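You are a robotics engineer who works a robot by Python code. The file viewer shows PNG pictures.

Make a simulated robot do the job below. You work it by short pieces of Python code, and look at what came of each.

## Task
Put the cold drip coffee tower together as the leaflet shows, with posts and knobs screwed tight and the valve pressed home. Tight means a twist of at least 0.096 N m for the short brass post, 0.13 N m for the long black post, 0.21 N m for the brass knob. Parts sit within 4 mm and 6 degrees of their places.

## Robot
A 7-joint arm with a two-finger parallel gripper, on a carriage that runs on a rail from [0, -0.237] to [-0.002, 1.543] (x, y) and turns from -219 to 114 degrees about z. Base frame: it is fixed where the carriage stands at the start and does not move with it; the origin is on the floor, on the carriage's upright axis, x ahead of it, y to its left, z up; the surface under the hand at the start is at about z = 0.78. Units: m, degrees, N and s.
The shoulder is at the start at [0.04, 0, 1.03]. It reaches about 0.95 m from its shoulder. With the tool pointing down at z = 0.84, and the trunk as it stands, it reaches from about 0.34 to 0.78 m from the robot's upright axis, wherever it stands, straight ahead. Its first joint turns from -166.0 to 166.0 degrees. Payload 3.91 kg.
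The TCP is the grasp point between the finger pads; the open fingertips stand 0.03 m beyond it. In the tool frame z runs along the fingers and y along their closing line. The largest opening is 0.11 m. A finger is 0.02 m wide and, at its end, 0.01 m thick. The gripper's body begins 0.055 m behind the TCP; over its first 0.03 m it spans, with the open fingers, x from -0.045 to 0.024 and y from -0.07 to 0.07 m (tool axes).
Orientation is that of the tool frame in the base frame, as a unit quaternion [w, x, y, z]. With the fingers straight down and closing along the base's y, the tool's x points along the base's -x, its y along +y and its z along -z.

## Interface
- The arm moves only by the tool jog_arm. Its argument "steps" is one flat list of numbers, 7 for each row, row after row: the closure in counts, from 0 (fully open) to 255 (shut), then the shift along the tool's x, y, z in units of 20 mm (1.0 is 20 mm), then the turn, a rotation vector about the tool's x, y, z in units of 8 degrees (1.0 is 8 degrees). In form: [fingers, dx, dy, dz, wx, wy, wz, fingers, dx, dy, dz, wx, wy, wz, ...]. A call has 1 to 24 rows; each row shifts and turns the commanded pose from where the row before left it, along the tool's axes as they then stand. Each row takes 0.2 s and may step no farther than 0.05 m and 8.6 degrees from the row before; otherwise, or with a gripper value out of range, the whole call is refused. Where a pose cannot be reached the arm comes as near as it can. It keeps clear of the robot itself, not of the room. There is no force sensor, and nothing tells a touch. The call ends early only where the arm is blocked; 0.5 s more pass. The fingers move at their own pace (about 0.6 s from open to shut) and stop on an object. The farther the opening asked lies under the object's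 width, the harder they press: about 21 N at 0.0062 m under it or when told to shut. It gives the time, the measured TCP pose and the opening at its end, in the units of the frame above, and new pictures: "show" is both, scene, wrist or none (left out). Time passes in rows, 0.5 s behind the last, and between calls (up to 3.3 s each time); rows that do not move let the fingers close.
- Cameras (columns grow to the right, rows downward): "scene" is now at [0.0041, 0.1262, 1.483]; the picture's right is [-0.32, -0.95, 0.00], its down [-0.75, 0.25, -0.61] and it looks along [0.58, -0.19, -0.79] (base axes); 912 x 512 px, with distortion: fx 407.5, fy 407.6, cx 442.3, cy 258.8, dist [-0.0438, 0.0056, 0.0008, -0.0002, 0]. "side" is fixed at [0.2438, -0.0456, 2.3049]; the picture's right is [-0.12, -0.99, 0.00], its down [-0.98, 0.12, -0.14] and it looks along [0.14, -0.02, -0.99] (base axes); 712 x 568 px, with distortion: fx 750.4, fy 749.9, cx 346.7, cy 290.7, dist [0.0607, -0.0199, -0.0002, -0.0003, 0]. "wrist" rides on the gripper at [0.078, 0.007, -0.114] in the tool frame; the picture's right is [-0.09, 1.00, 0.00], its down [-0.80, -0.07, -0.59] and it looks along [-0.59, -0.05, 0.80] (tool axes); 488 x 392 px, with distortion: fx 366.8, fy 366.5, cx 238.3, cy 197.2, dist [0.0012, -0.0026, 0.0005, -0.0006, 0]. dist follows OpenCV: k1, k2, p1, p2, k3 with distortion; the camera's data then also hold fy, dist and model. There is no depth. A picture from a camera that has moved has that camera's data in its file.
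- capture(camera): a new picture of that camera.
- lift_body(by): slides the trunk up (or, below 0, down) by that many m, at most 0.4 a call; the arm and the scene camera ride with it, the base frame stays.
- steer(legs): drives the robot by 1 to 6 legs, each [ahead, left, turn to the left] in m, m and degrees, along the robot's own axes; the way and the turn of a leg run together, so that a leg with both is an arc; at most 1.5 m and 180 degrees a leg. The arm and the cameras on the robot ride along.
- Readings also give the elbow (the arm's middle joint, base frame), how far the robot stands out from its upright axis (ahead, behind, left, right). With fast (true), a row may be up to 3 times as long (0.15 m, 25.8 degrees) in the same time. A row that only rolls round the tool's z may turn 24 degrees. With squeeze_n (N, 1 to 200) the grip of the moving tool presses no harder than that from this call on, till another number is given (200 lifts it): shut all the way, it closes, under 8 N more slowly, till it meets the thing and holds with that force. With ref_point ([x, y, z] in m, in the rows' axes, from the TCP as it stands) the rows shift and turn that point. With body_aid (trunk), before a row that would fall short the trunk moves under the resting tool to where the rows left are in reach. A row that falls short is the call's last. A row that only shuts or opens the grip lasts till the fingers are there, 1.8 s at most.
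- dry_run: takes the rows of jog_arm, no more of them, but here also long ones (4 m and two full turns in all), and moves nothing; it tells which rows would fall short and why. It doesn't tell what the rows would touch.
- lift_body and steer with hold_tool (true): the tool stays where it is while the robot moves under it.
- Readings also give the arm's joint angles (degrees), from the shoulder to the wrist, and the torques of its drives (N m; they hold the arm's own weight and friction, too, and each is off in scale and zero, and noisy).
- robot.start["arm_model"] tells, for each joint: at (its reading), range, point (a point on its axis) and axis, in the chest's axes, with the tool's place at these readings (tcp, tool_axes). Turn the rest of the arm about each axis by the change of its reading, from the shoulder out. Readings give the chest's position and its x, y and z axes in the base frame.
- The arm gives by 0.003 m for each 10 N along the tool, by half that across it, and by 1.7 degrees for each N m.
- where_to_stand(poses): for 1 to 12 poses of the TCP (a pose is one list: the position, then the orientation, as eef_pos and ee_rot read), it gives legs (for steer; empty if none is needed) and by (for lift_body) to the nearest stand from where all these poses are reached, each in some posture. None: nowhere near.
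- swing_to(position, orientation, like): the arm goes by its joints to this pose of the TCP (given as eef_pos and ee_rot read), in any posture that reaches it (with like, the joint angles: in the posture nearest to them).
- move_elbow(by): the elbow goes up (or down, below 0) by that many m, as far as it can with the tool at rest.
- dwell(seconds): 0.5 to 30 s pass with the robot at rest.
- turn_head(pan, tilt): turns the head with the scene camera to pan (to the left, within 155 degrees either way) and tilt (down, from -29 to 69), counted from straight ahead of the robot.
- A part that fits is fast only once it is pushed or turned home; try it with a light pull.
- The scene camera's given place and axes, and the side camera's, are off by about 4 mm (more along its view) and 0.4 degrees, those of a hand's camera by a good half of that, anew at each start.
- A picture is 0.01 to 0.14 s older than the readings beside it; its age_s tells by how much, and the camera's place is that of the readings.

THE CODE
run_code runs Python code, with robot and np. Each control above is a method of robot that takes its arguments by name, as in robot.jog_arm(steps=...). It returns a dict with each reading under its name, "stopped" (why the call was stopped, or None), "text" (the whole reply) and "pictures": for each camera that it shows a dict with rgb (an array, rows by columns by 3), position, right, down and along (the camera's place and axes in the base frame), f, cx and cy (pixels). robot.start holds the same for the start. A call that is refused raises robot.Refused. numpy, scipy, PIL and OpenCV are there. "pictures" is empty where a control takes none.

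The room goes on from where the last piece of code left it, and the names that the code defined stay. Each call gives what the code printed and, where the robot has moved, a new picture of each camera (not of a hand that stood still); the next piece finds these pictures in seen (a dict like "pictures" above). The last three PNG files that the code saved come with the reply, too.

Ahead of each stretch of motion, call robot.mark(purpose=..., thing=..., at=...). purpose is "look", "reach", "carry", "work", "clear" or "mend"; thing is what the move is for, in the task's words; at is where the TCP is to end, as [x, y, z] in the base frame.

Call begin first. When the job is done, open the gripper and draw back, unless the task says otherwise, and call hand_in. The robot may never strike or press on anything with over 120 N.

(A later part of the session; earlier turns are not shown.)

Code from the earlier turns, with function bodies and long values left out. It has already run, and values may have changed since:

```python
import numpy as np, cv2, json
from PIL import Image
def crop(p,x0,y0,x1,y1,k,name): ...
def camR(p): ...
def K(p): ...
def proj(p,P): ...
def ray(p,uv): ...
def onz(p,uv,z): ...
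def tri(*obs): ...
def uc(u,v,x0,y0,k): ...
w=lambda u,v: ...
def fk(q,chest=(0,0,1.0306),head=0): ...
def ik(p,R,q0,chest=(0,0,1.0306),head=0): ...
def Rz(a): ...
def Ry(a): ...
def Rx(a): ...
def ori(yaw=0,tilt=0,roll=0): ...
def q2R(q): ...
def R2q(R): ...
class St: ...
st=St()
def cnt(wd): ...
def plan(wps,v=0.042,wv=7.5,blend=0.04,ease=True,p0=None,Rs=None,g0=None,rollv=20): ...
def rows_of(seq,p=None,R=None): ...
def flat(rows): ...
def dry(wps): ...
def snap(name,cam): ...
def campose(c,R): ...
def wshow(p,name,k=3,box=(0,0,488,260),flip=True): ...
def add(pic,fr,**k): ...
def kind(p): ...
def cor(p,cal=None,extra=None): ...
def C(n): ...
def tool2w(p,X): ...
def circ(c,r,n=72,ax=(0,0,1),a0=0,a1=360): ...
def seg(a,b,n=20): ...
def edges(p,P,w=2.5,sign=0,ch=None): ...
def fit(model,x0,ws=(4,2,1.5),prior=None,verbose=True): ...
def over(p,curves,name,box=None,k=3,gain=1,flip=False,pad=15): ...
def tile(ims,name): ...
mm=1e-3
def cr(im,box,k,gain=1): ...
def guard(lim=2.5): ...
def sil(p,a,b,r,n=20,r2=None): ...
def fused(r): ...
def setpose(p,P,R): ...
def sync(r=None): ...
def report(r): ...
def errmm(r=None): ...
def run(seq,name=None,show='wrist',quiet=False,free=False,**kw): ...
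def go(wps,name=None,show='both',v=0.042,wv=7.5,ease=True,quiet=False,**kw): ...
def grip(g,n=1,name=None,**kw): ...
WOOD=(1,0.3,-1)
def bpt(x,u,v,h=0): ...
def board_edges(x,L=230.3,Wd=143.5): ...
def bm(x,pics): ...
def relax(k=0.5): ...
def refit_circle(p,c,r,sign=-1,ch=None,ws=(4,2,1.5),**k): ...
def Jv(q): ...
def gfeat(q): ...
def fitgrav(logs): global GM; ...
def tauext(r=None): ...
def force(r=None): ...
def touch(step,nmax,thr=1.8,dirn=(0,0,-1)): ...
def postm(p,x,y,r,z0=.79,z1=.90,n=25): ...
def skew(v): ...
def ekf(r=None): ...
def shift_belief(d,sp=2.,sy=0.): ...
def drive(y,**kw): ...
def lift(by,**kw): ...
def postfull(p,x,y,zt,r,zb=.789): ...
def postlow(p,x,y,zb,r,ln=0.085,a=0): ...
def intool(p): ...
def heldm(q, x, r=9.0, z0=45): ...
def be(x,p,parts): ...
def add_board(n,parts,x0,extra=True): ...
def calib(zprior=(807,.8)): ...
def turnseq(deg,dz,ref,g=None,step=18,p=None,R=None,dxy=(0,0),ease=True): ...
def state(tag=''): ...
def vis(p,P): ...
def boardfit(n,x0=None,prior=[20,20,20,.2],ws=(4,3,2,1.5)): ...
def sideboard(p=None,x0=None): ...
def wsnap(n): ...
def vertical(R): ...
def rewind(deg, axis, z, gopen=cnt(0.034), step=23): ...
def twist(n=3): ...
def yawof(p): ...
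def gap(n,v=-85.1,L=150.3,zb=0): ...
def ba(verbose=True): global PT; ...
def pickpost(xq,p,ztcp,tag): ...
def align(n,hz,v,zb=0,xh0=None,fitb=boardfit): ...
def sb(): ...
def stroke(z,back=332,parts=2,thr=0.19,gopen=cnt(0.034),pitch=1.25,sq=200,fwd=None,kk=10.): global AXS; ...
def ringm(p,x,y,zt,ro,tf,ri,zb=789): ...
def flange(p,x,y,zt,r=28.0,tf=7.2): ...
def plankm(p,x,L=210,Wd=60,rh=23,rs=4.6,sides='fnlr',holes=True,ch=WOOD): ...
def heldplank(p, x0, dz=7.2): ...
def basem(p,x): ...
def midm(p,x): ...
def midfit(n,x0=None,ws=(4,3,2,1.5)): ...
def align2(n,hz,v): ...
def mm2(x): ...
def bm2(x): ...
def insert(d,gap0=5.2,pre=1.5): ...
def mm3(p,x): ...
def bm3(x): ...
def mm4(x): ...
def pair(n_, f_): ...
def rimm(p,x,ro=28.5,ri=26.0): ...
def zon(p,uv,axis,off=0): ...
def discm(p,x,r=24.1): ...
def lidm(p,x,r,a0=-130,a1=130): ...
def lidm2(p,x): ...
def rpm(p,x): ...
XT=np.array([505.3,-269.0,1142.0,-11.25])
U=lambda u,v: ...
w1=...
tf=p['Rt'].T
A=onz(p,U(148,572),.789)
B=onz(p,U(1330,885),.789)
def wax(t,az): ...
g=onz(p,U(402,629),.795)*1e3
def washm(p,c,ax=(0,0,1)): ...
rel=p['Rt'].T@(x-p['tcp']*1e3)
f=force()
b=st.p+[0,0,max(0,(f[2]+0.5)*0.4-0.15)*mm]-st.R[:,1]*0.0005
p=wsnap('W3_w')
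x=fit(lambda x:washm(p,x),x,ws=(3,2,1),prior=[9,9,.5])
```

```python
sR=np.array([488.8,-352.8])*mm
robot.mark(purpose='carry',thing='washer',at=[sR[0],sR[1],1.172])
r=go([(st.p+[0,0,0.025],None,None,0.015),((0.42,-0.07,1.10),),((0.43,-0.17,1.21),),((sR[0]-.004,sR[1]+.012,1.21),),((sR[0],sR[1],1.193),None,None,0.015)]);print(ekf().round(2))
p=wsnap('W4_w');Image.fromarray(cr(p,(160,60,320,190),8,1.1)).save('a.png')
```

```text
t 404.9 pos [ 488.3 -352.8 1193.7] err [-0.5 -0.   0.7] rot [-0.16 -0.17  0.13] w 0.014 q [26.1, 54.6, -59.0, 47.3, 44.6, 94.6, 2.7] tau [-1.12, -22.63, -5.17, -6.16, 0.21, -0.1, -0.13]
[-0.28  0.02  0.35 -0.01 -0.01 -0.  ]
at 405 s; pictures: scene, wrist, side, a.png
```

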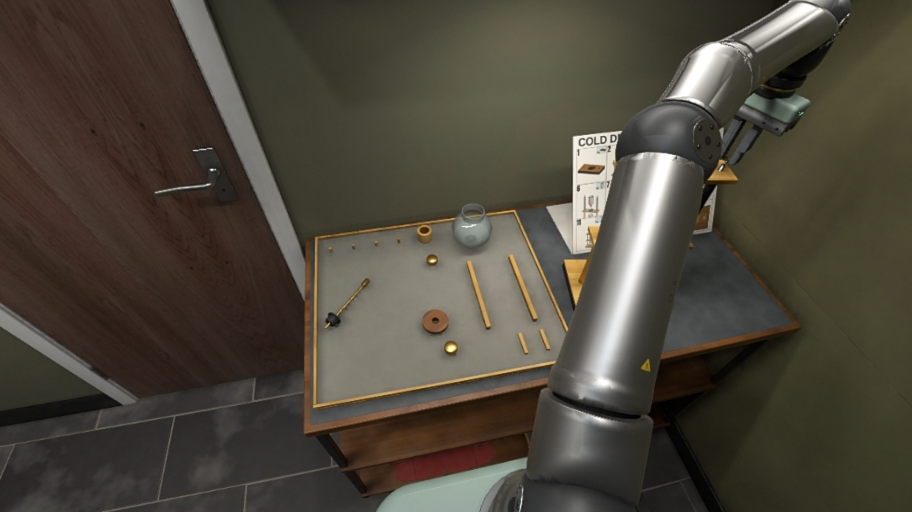

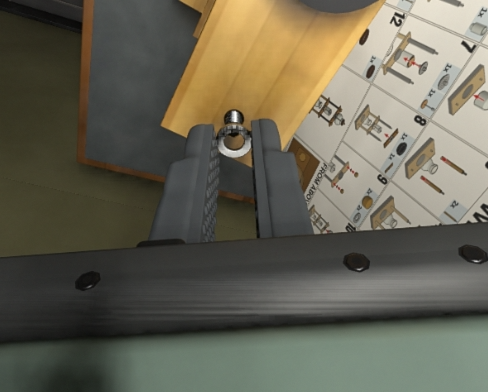

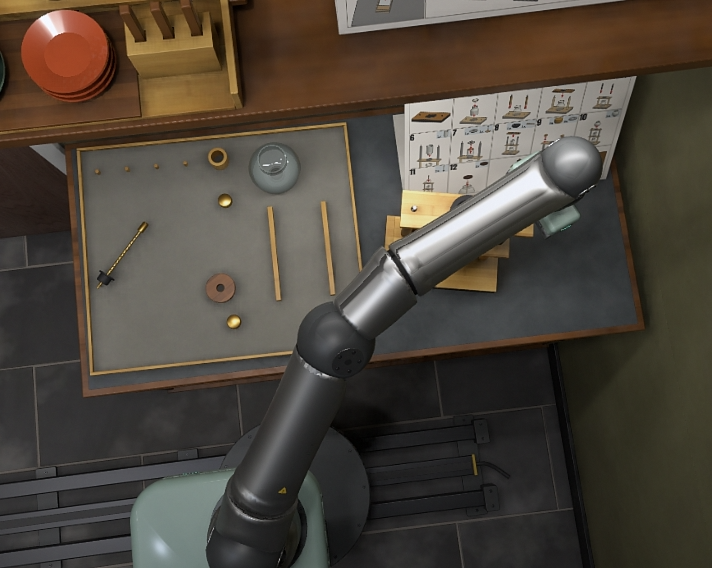

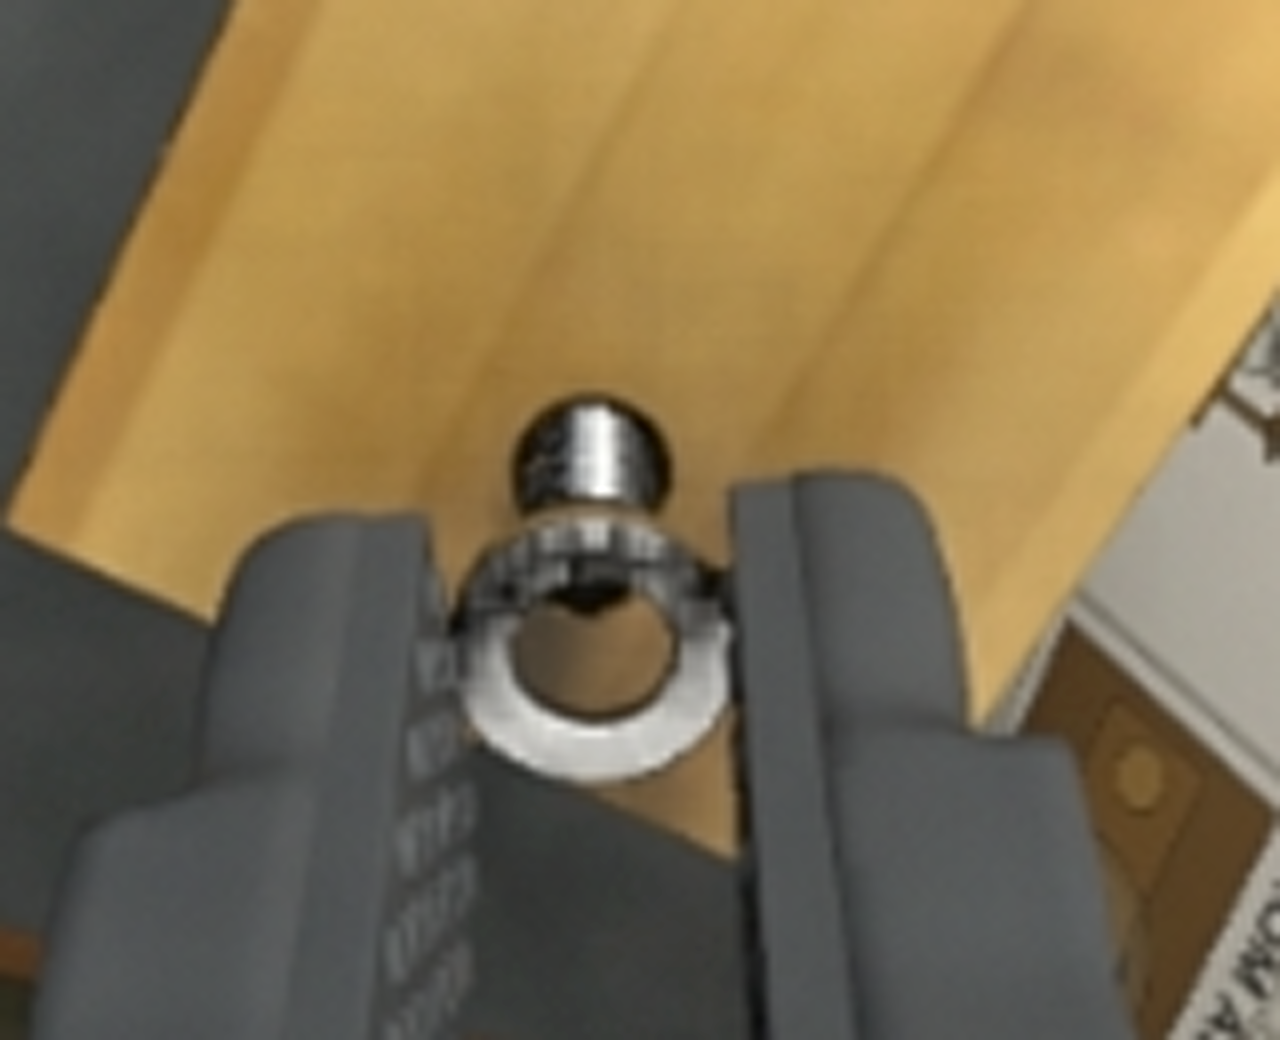

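```python
U=lambda u,v:uc(u,v,160,60,8);a=yawof(p);u_=np.array([np.cos(np.radians(a)),np.sin(np.radians(a))])
def topm(p,x): return [(p,seg(bpt(x,-30,-100),bpt(x,-30,-30),25),0,WOOD),(p,seg(bpt(x,30,-85),bpt(x,30,-5),25),0),(p,seg(bpt(x,-27,-105),bpt(x,-18,-105),10),0,WOOD),(p,seg(bpt(x,5,-105),bpt(x,10,-105),6),0,WOOD)]
xt=fit(lambda x:topm(p,x),XT,ws=(4,3,2,1),prior=[9,9,1,.3])
hz_=xt[2]*mm
hc=fit(lambda x:[(p,circ([x[0]*mm,x[1]*mm,hz_],x[2]*mm,30,a0=a+60,a1=a+300),1,WOOD)],np.r_[onz(p,U(592,472),hz_)[:2]*1e3,5],ws=(2,1))
print('hole by edges',bpt(xt,0,-85)*1e3)
print('stud top far edge',onz(p,U(597,612),hz_+.0105)[:2]*1e3-3.3*u_,'near foot',onz(p,U(592,403),hz_-.001)[:2]*1e3+4*u_)
wz=p['tcp'][2]*1e3-28.7
wc=fit(lambda x:[(p,circ([x[0]*mm,x[1]*mm,wz*mm],.0079,30,a0=a-70,a1=a+70),0),(p,circ([x[0]*mm,x[1]*mm,wz*mm],.0044,24,a0=a-90,a1=a+90),0)],tool2w(p,[-.0004,0,.0287])[:2]*1e3,ws=(2,1))
print(p['tcp']*1e3)
```

```text
fit [ 505.48 -270.39 1140.54  -11.63] n 63 med 0.14
fit [ 488.47 -353.65    4.86] n 30 med 0.15
hole by edges [ 488.3423 -353.6432 1140.5369]
stud top far edge [ 488.7065 -354.322 ] near foot [ 488.9171 -353.5211]
fit [ 488.42 -353.13] n 54 med 0.14
[ 488.2367 -352.7239 1193.1572]
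at 405 s; pictures: none, as the robot has not moved
```

```python
b=st.p+np.array([.25,-.5,0])*mm
go([(b+[0,0,-0.007],),(b+[0,0,-0.015],)],v=0.005,quiet=True);f=state()
if f[2]<1.8:
    go([(b+[0,0,-0.0215],)],v=0.004,quiet=True);f=state()
    if f[2]<1.2: touch(1.2,2,thr=1.2)
p=wsnap('W5_w');Image.fromarray(cr(p,(180,95,290,185),8,1.2)).save('a.png')
```

```text
j7 2.0 z 1178.3 err [ 1.2  0.1 -0. ] yawerr -0.19 F [ 0.27 -0.52  0.33  0.17  0.02] t7 0.02 w 0.014
 j7 1.1 z 1172.1 err [0.9 0.1 0.2] yawerr -0.21 F [-0.1  -0.25  0.18  0.09  0.04] t7 -0.06 w 0.014
  z cmd 1170.7 err [ 0.5 -0.4  0.2] F [ 0.53 -1.68  2.6   0.26  0.1   0.05]
at 408 s; pictures: scene, wrist, side, a.png
```

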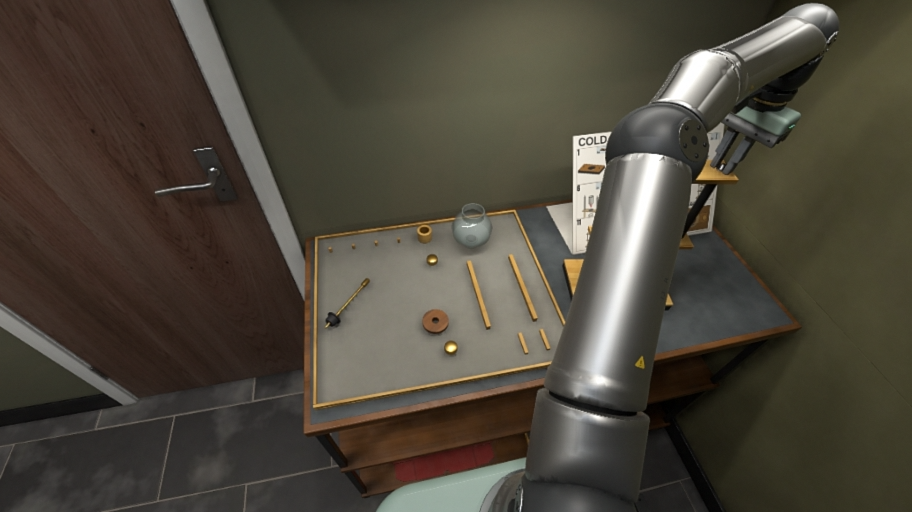

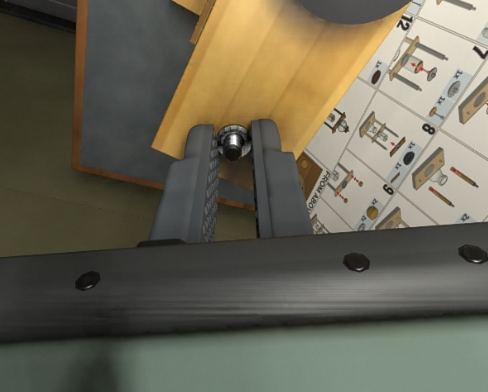

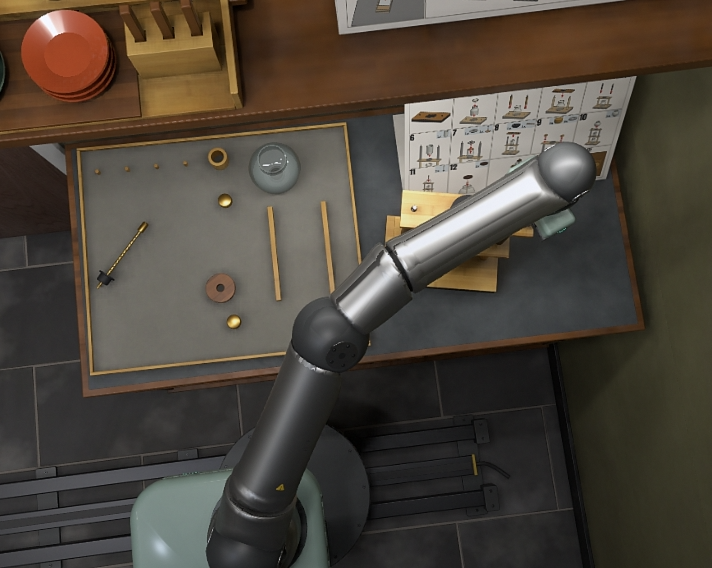

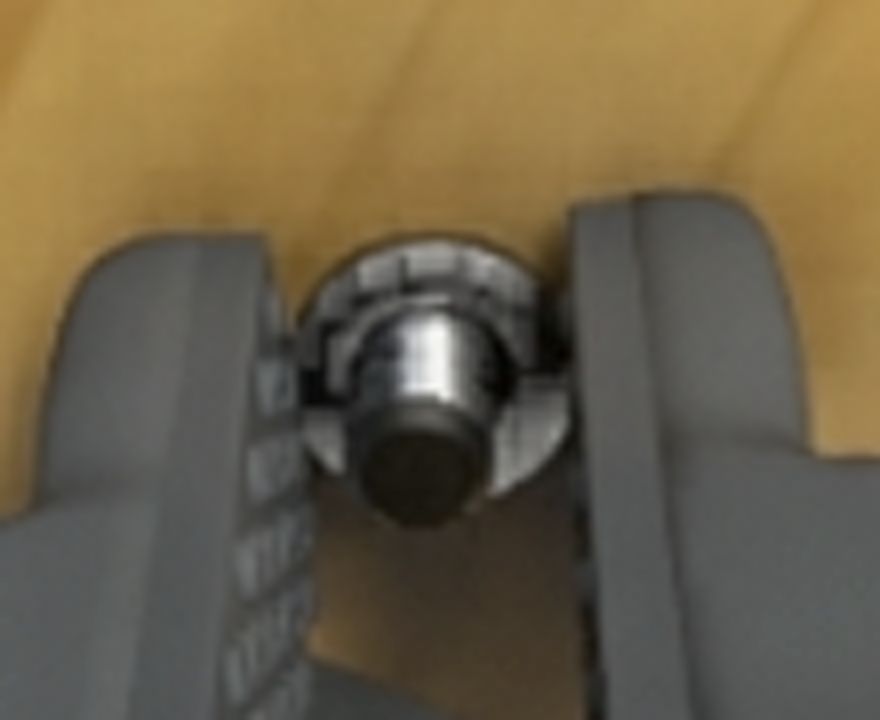

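```python
TH=37.;Rw=ori(-90.7,TH);wc=np.array([369.5,-94.8,795.0])*mm
pw2=wc-Rw@np.array([0.0028,0,0.0285])
print(pw2,ik(pw2,Rw,np.array([-8,58,-41,118,75,35,-20.]),st.last['chest position']))
robot.mark(purpose='clear',thing='washer',at=[0.489,-0.353,1.205])
b=st.p+[0,0,0.001]
run([(b,st.R,cnt(0.026))]*2,quiet=True)
robot.mark(purpose='reach',thing='washer',at=pw2.tolist())
r=go([(np.r_[b[:2],1.205],None,None,0.02),((0.415,-0.22,1.205),),((0.385,-0.08,1.10),ori(-80,8)),(pw2-0.09*Rw[:,2]+[0,-0.01,0.02],Rw),(pw2-0.025*Rw[:,2],Rw,cnt(0.0225),0.018)]);print(ekf().round(2))
p=wsnap('X1_w')
x=fit(lambda x:washm(p,x[:3],wax(x[3],x[4])),[369.5,-94.8,795,37,-.7],ws=(5,3,2,1),prior=[9,9,.6,6,3]);print(p['Rt'].T@(x[:3]-p['tcp']*1e3))
over(p,[m[1] for m in washm(p,x[:3],wax(x[3],x[4]))],'a.png',box=(150,50,320,180),k=7,gain=1.2)
```

```text
[ 0.3697 -0.0799  0.8194] (array([-32.9952,  71.8467, -49.2169, 131.0525, 121.4412,  11.4116, -22.241 ]), np.float64(0.0006646946322818861))
t 413.2 pos [371.1 -64.3 838.8] err [ 1.2  0.6 -0.6] rot [ 0.14 -0.06 -0.09] w 0.0226 q [-20.2, 55.9, -33.9, 132.9, 69.5, -10.0, 21.2] tau [0.4, -15.57, -4.51, -1.17, 0.12, -0.84, -0.01]
[ 0.59  0.28 -0.29  0.01 -0.01 -0.01]
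fit [369.02 -94.17 795.39  38.96  -0.2 ] n 69 med 0.05
[ 2.0191 -1.7346 52.8058]
a.png box (150, 50, 320, 180) k 7
at 413 s; pictures: scene, wrist, side, a.png
```

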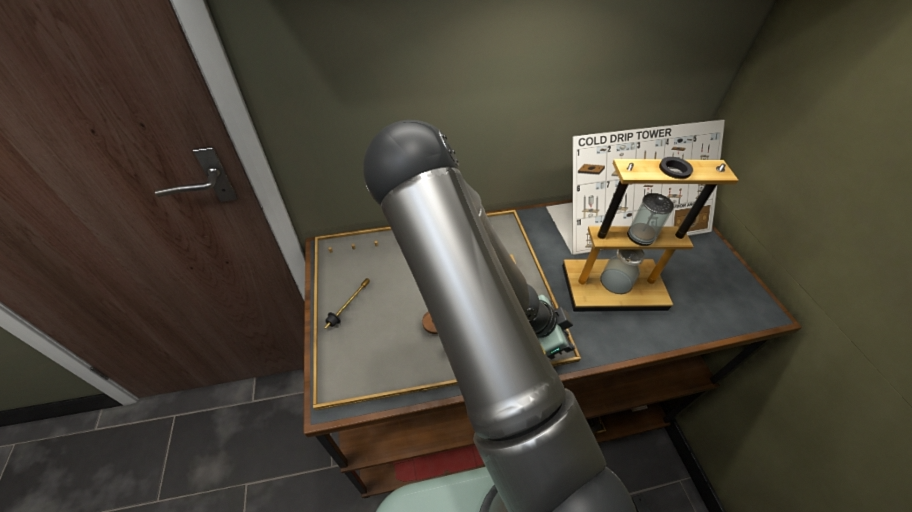

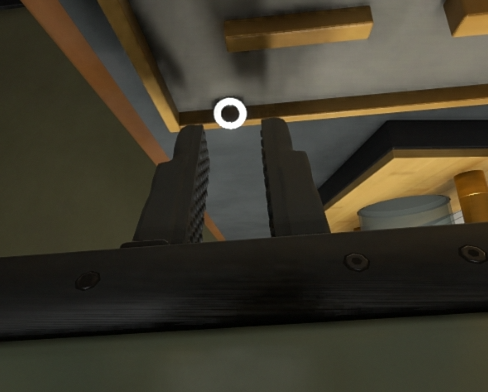

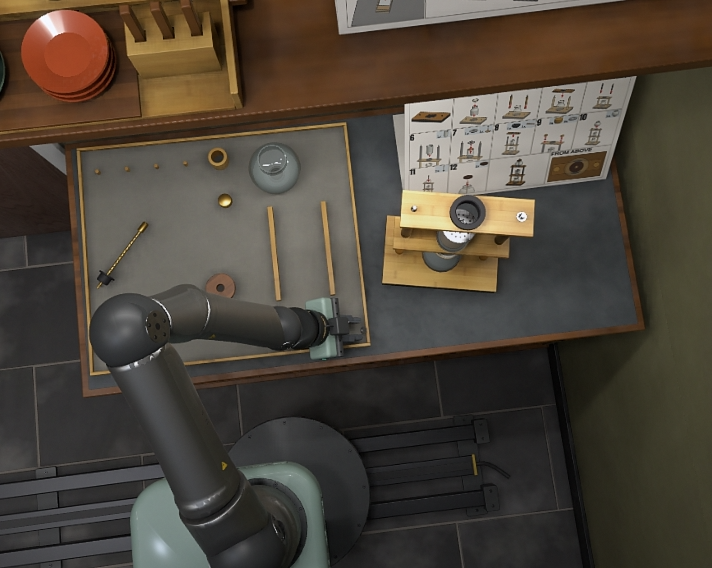

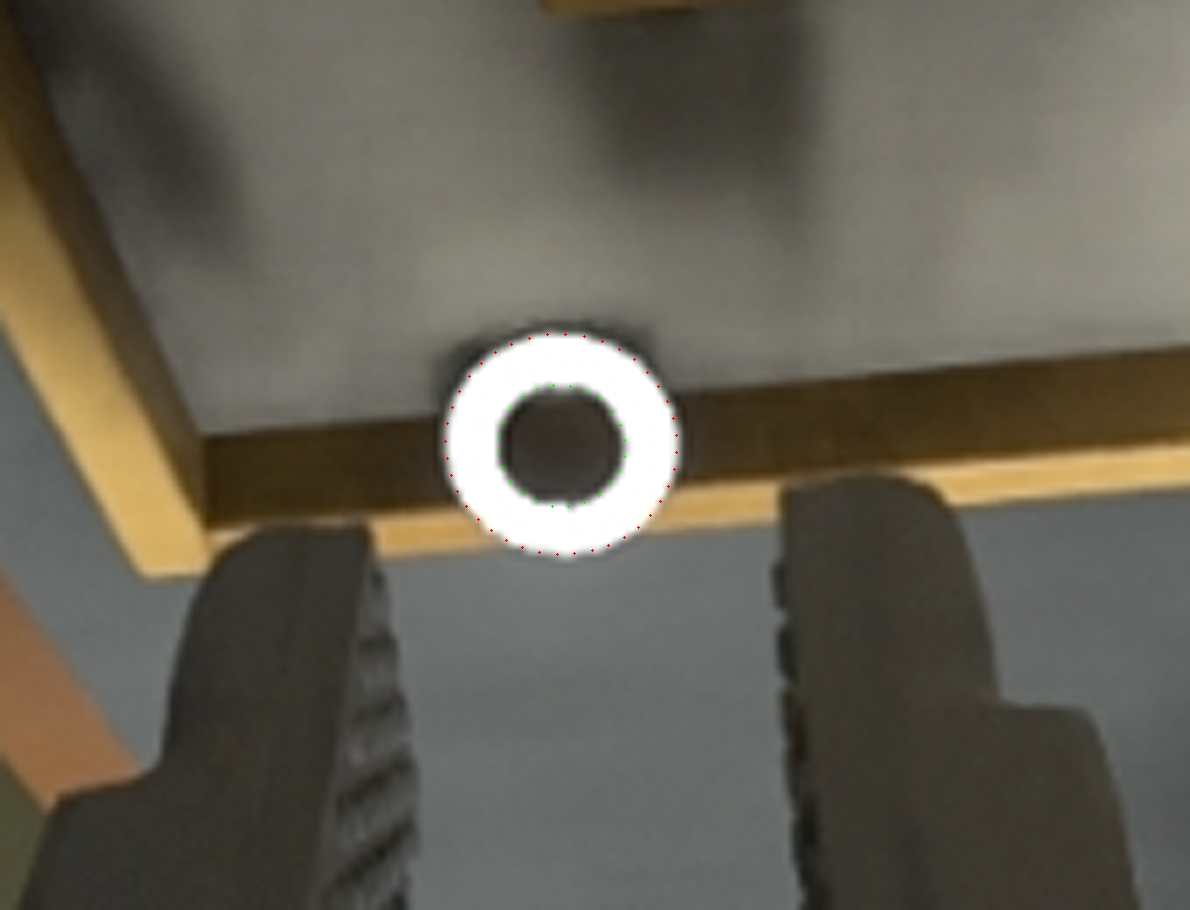

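```python
pw_=[C(n) for n in('W1_w','W2_w','W3_w')]
x=fit(lambda x:washm(p,x[:3],wax(x[3],x[4]))+sum([washm(q,x[:3]+[x[5+i],0,0],wax(x[3],x[4])) for i,q in enumerate(pw_)],[]),np.r_[x,0,0,0],ws=(3,2,1),prior=[9,9,9,9,3,1,1,1])
TH=float(x[3]);Rw=ori(-90.5,TH)
tgt=x[:3]*mm-Rw@np.array([0.0028,0,0.0285]);b=st.p+(tgt-p['tcp'])
go([(b-0.012*Rw[:,2],Rw),(b-0.001*Rw[:,2],Rw)],v=0.008);f0=state()
p=wsnap('X2_w');x2=fit(lambda y:washm(p,y,wax(x[3],x[4])),x[:3],ws=(3,2,1),prior=[9,9,.5]);print(p['Rt'].T@(x2-p['tcp']*1e3))
def fz_tool(): return -force()[:3]@st.R[:,2]
print('along',fz_tool())
```

```text
fit [368.86 -96.24 794.21  40.94  -0.48   0.2    0.56  -0.15] n 228 med 0.19
t 414.6 pos [368.4 -78.5 818.8] err [0.  1.  0.2] rot [-0.16  0.09  0.08] w 0.0226 q [-17.5, 60.1, -30.8, 131.2, 67.1, -16.0, 25.0] tau [0.35, -15.59, -3.69, -0.39, 0.17, -0.47, -0.04]
 j7 25.0 z 818.8 err [0.  1.  0.2] yawerr -0.12 F [-0.52  0.62  1.1  -0.16  0.03] t7 -0.04 w 0.0226
fit [368.81 -95.28 795.01] n 67 med 0.12
[ 3.2229  0.5531 29.0888]
along 1.2363089791778155
at 415 s; pictures: scene, wrist, side
```

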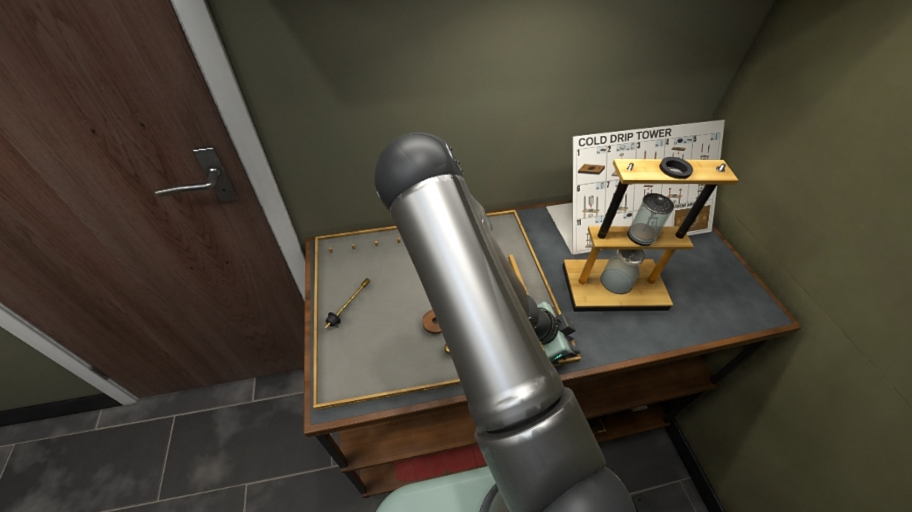

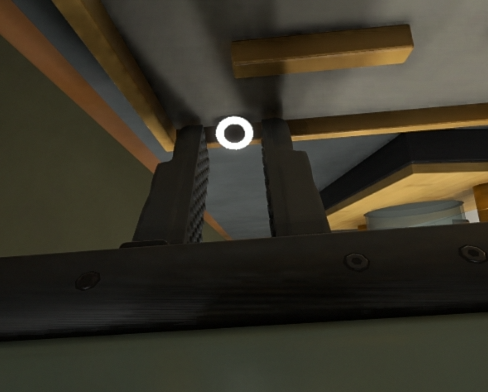

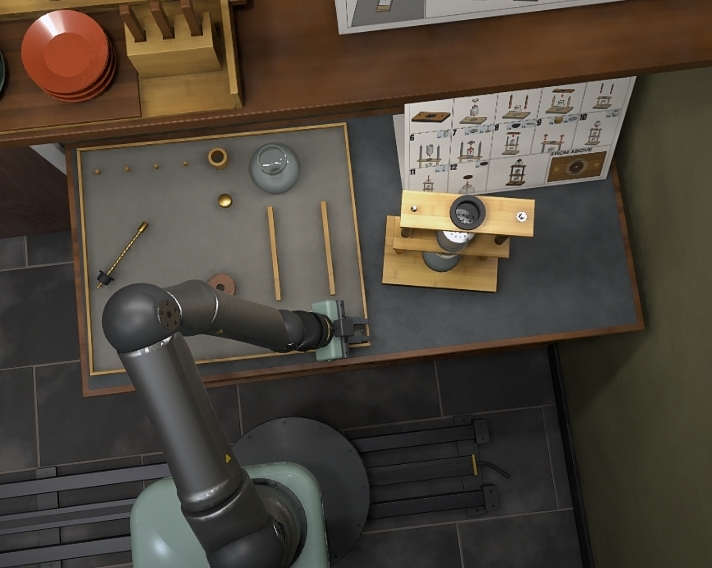

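```python
b=st.p+st.R@np.array([0,0.0005,0.0006])
run([(b,st.R,st.g)],quiet=True);state();print('along',fz_tool())
r=grip(255);print('along',fz_tool())
p=wsnap('X3_w');x2=fit(lambda y:washm(p,y[:3],wax(y[3],y[4])),np.r_[x2,TH,-.5],ws=(3,2,1),prior=[9,9,.5,9,9]);print(p['Rt'].T@(x2[:3]-p['tcp']*1e3))
Image.fromarray(cr(p,(180,90,290,180),8,1.2)).save('a.png')
```

```text
j7 25.0 z 818.7 err [-0.2  1.3  0.6] yawerr -0.12 F [-1.27  3.89  4.4   0.17  0.07] t7 -0.07 w 0.0229
along 5.864865527688796
t 415.5 pos [368.4 -78.7 818.6] err [-0.4  1.1  0.4] rot [-0.14  0.12 -0.06] w 0.0149 q [-17.7, 60.3, -31.1, 131.0, 67.6, -15.6, 24.7] tau [0.76, -15.14, -3.73, -1.44, 0.04, -0.58, -0.07]
along 5.072230771771091
fit [368.72 -93.59 796.01  41.16 -14.88] n 69 med 0.12
[ 3.4777  0.089  26.8332]
at 416 s; pictures: scene, wrist, side, a.png
```

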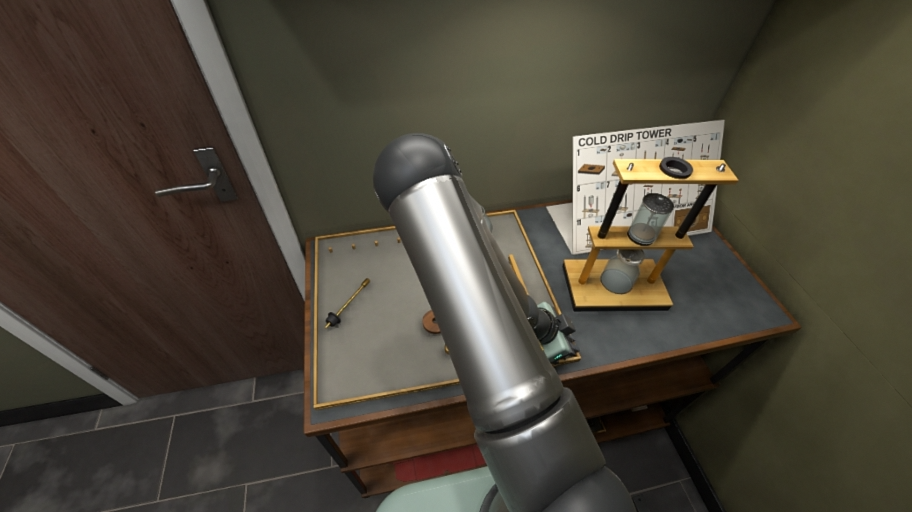

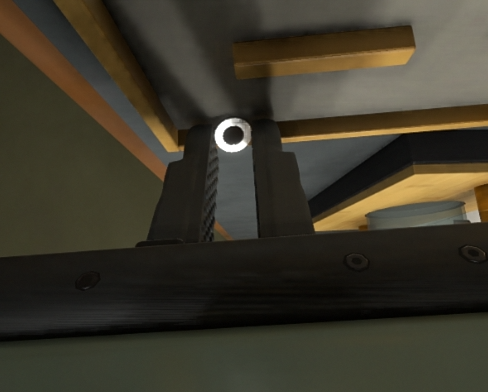

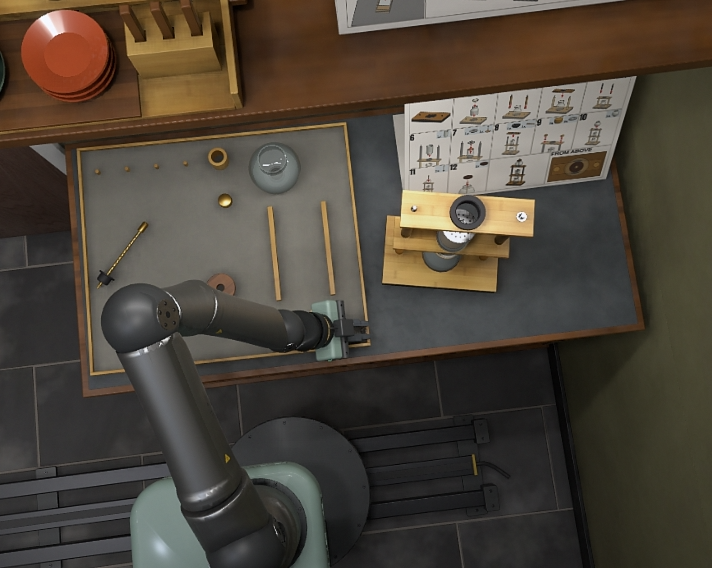

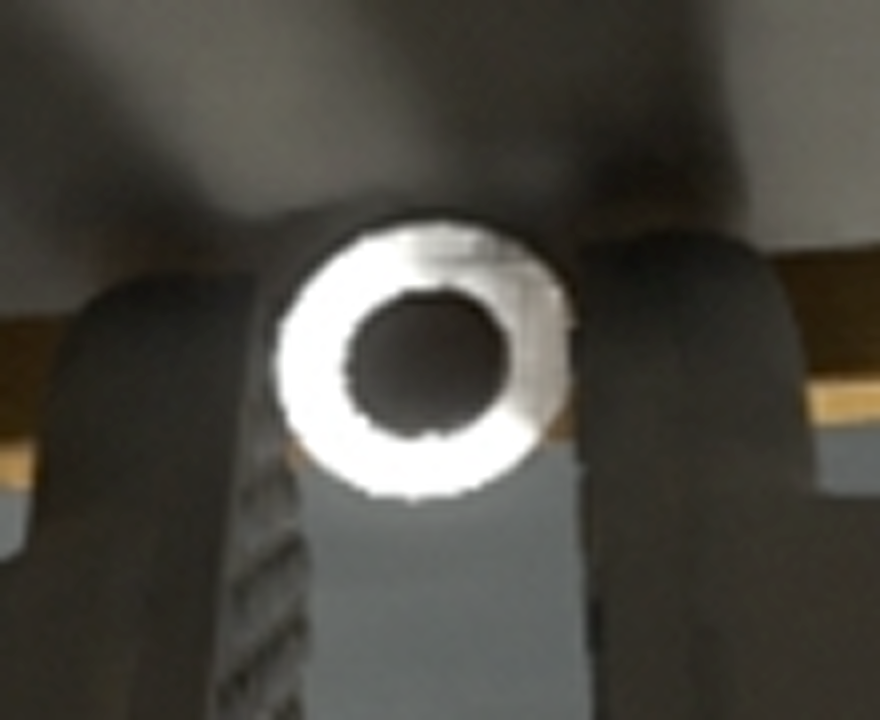

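```python
sL=np.array([522.0,-185.9])*mm;Rt=ori(-90.5);tg=np.r_[sL,1.193]-Rt@np.array([.003,0,0])
robot.mark(purpose='carry',thing='washer',at=[tg[0],tg[1],1.173])
r=go([(st.p-0.025*st.R[:,2],None,None,0.012),((0.385,-0.05,1.0),ori(-90.5,18)),((0.43,-0.09,1.19),Rt),((tg[0]-.008,tg[1]+.008,1.21),),(tg,None,None,0.015)]);print(ekf().round(2))
p=wsnap('X4_w');Image.fromarray(cr(p,(160,50,320,180),8,1.1)).save('a.png')
```

```text
t 419.3 pos [ 521.9 -187.8 1192.4] err [-0.1  1.1 -0.6] rot [-0.2   0.21  0.06] w 0.0 q [-4.4, 46.8, -71.0, 74.8, 43.4, 87.1, 28.9] tau [-0.43, -17.76, -5.85, -6.53, 0.26, -0.14, 0.02]
[-0.    0.49 -0.28 -0.02  0.01  0.  ]
at 419 s; pictures: scene, wrist, side, a.png
```

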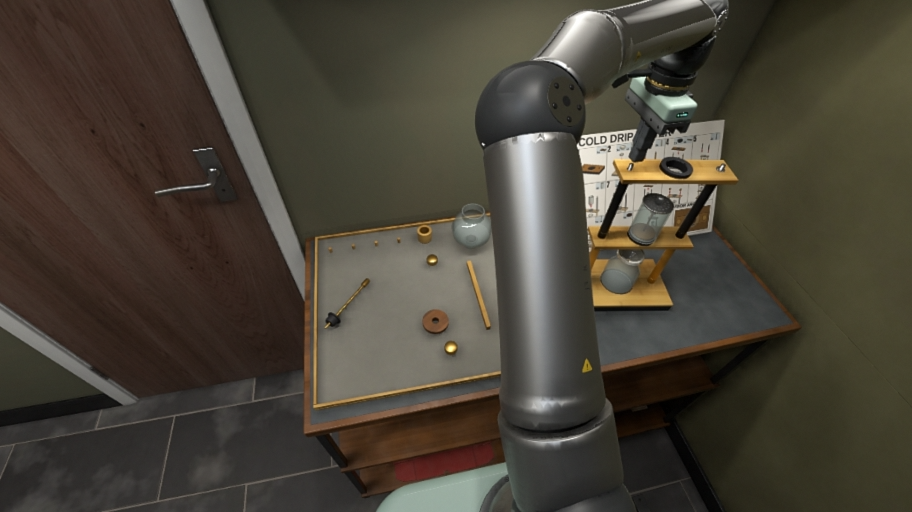

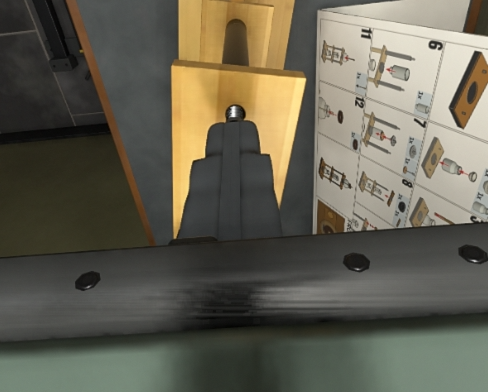

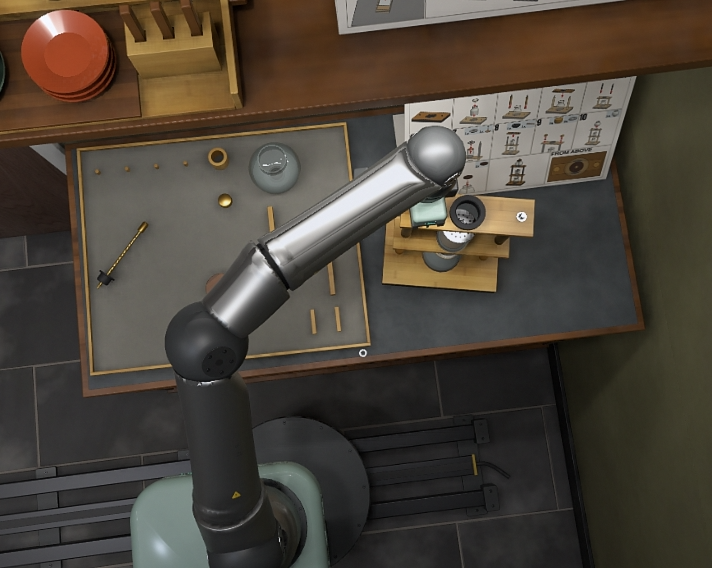

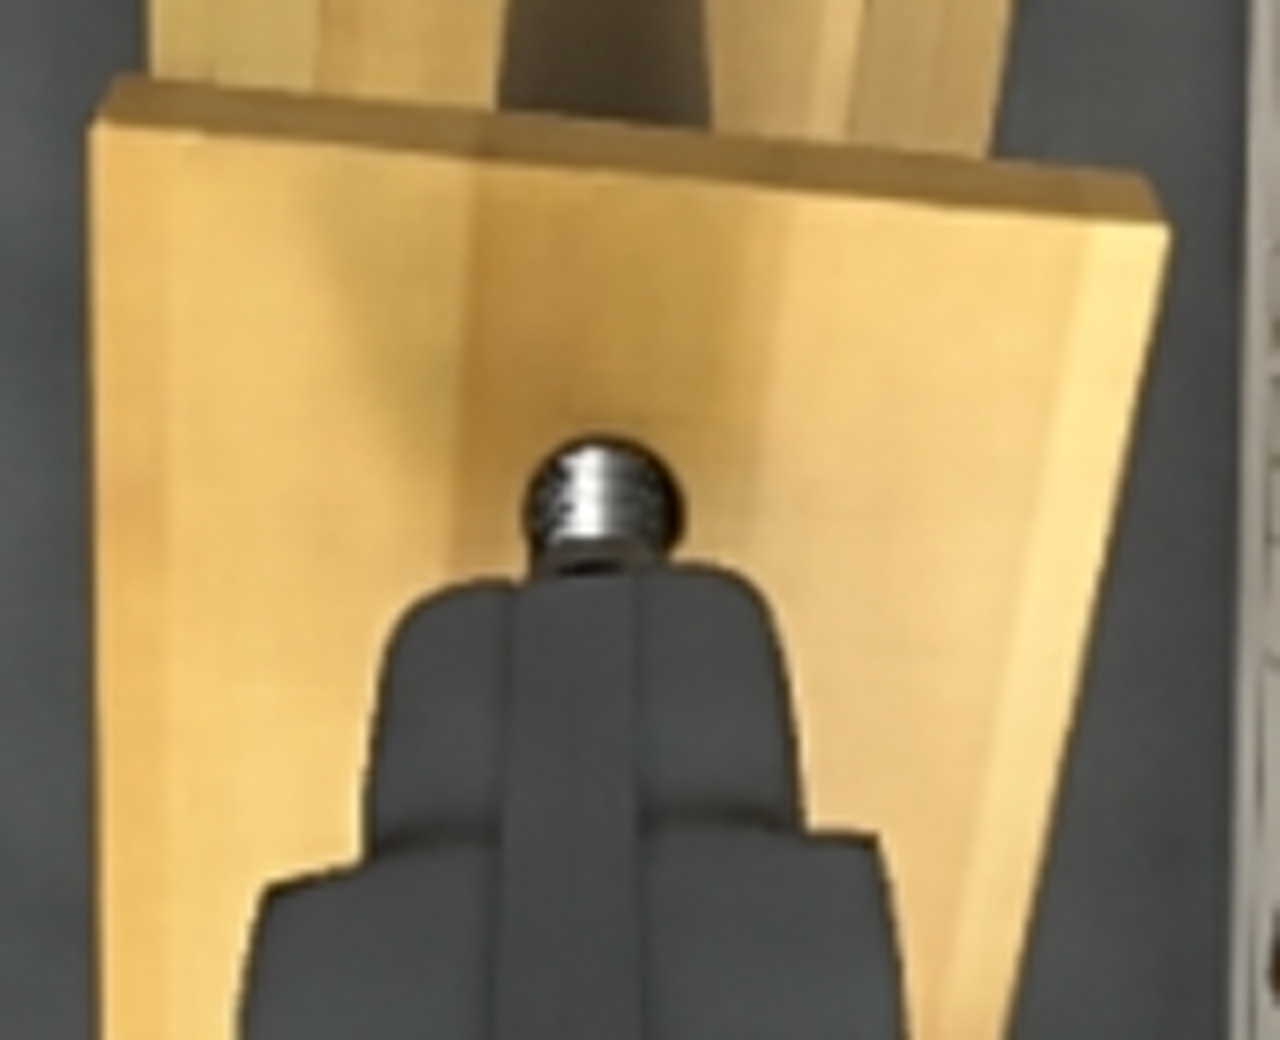

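```python
ps=cor(seen['side']);im=ps['rgb'][345:362,355:372].astype(float).sum(2);wgt=np.clip(im-450,0,None);yy,xx_=np.mgrid[345:362,355:372]
uv=np.array([(wgt*xx_).sum(),(wgt*yy).sum()])/wgt.sum();wp=onz(ps,uv,.7875);print(uv,wp)
robot.mark(purpose='mend',thing='washer',at=[wp[0],wp[1],0.816])
r=go([(st.p+[0,0.004,0.012],None,cnt(0.005),0.015),((0.43,-0.10,1.19),ori(-75),cnt(0.03)),((wp[0]+.02,wp[1],0.96),ori(-5)),((wp[0],wp[1],0.89),ori(0)),((wp[0],wp[1],0.85),None,cnt(0.028),0.02)],wv=8.3);print(ekf().round(2))
p=wsnap('X5_w')
x=fit(lambda x:washm(p,x),wp*1e3,ws=(6,4,2,1),prior=[9,9,1.5]);print(p['Rt'].T@(x-p['tcp']*1e3))
over(p,[m[1] for m in washm(p,x)],'a.png',box=(150,50,320,180),k=7,gain=1.2)
```

```text
[362.1598 352.3316] [ 0.3253 -0.0878  0.7875]
t 423.4 pos [325.6 -87.6 849.6] err [ 0.3  0.2 -0.4] rot [-0.26 -0.13  0.29] w 0.028 q [18.5, 42.0, -20.7, 132.4, 62.5, 15.3, -96.0] tau [0.0, -15.86, -1.57, -2.16, 0.07, -0.06, 0.01]
[ 0.15  0.05 -0.18 -0.01 -0.01  0.  ]
fit [325.92 -87.6  782.34] n 67 med 0.12
[-0.2989  0.867  67.6109]
a.png box (150, 50, 320, 180) k 7
at 423 s; pictures: scene, wrist, side, a.png
```

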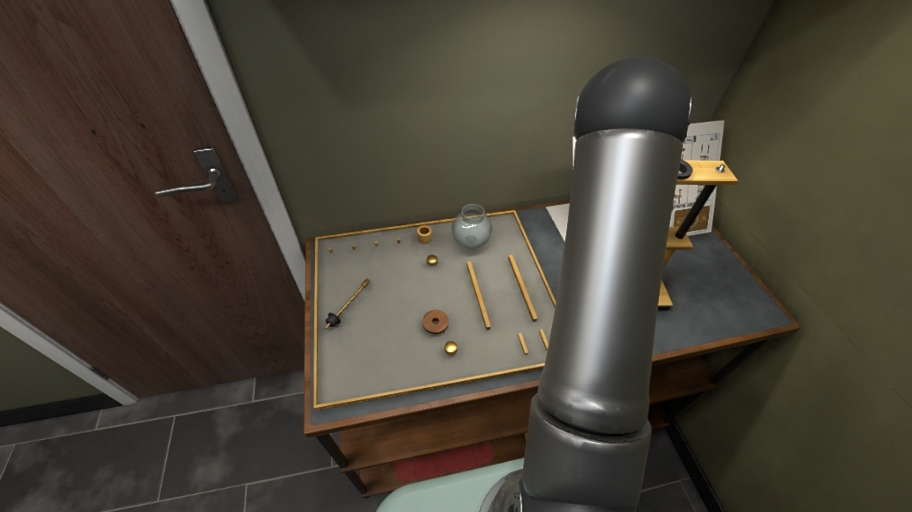

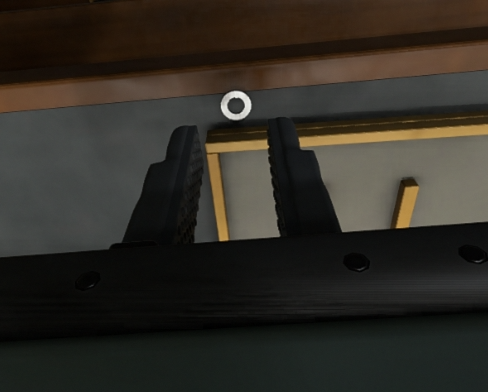

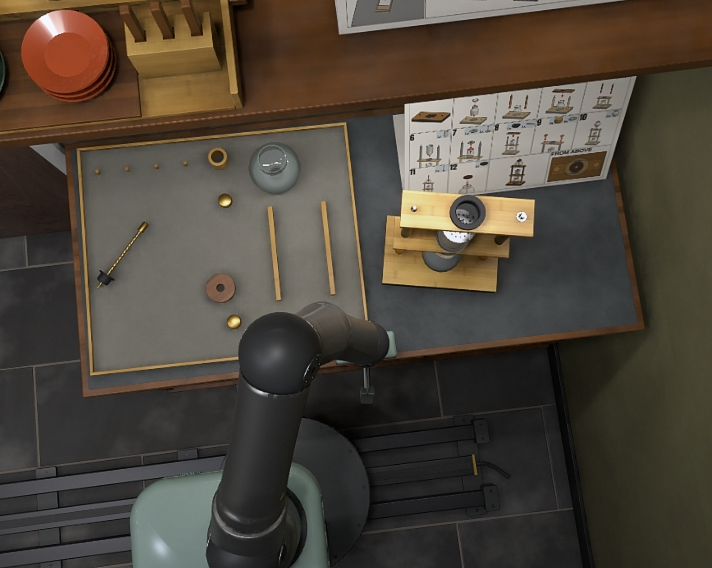

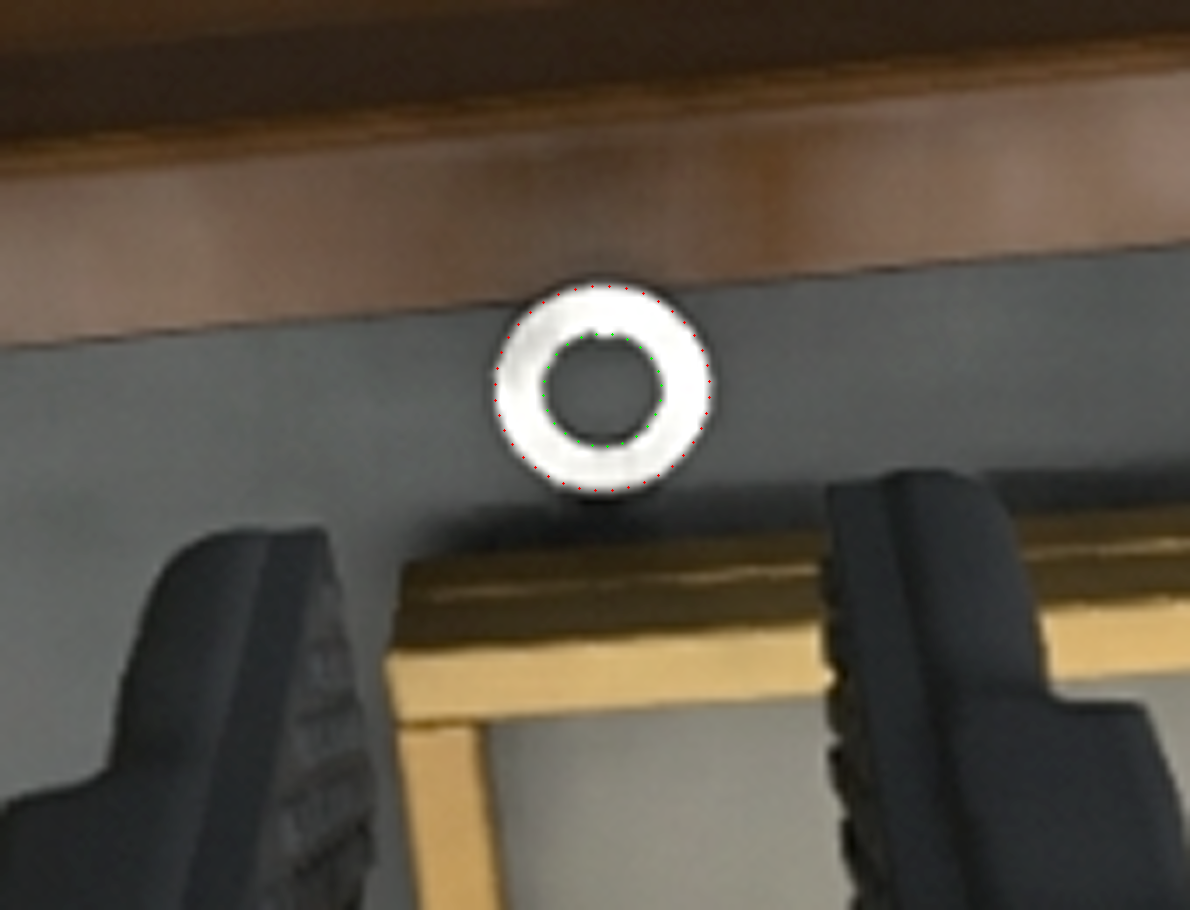

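```python
import inspect
p=wsnap('Y0_w')
x=fit(lambda x:washm(p,x),[325.9,-87.6,782.3],prior=[3,3,3])
print(p['tcp'])
over(p,[m[1] for m in washm(p,x)],'a.png',(140,60,340,260),4,1.2)
from PIL import Image
Image.fromarray(p['rgb']).save('b.png')
r=robot.capture(camera='scene');Image.fromarray(r['pictures']['scene']['rgb']).save('c.png')
```

```text
fit [326.04 -87.61 782.05] n 67 med 0.12
[ 0.3255 -0.0882  0.85  ]
a.png box (140, 60, 340, 260) k 4
at 423 s; pictures: a.png, b.png, c.png
```

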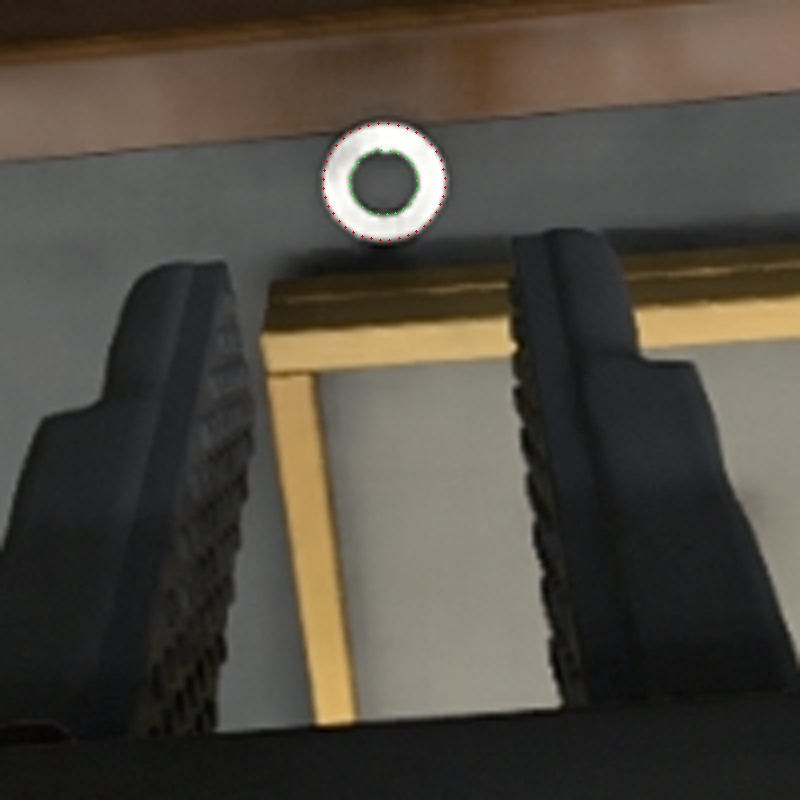

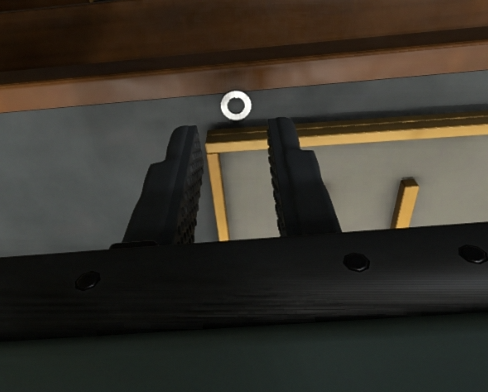

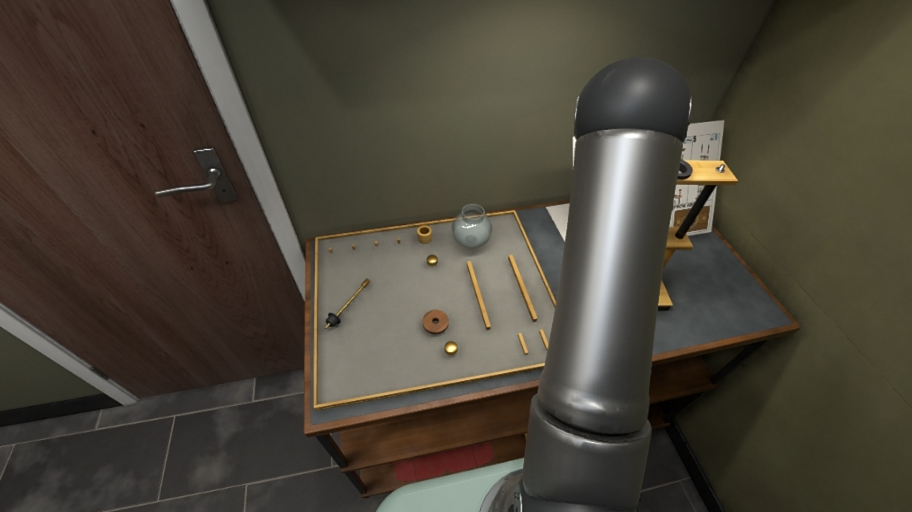

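```python
robot.mark(purpose='mend',thing='washer',at=[0.325,-0.0875,0.812])
tgt=np.array([st.p[0]-0.0003,st.p[1]+0.0006,0.820])
go([(tgt,None,cnt(0.0245))],v=0.012,quiet=True)
state('a');guard()
p=wsnap('Y1_w');p0=C('Y0_w')
x=fit(lambda x:washm(p,x)+washm(p0,x),[326,-87.6,782],prior=[3,3,3])
print(p['tcp'], intool(p,x*mm) if True else '')
over(p,[m[1] for m in washm(p,x)],'a.png',(140,60,340,260),4,1.2)
```

```text
a j7 -101.7 z 819.5 err [-1.  -0.7 -0.5] yawerr 0.32 F [ 0.3  -0.01 -1.33  0.1   0.25] t7 0.05 w 0.0251
fit [327.49 -87.81 777.73] n 131 med 0.36
Traceback (most recent call last):
  File "code107", line 7, in <module>
    print(p['tcp'], intool(p,x*mm) if True else '')
                    ~~~~~~^^^^^^^^
TypeError: intool() takes 1 positional argument but 2 were given
at 425 s; pictures: scene, wrist, side
```

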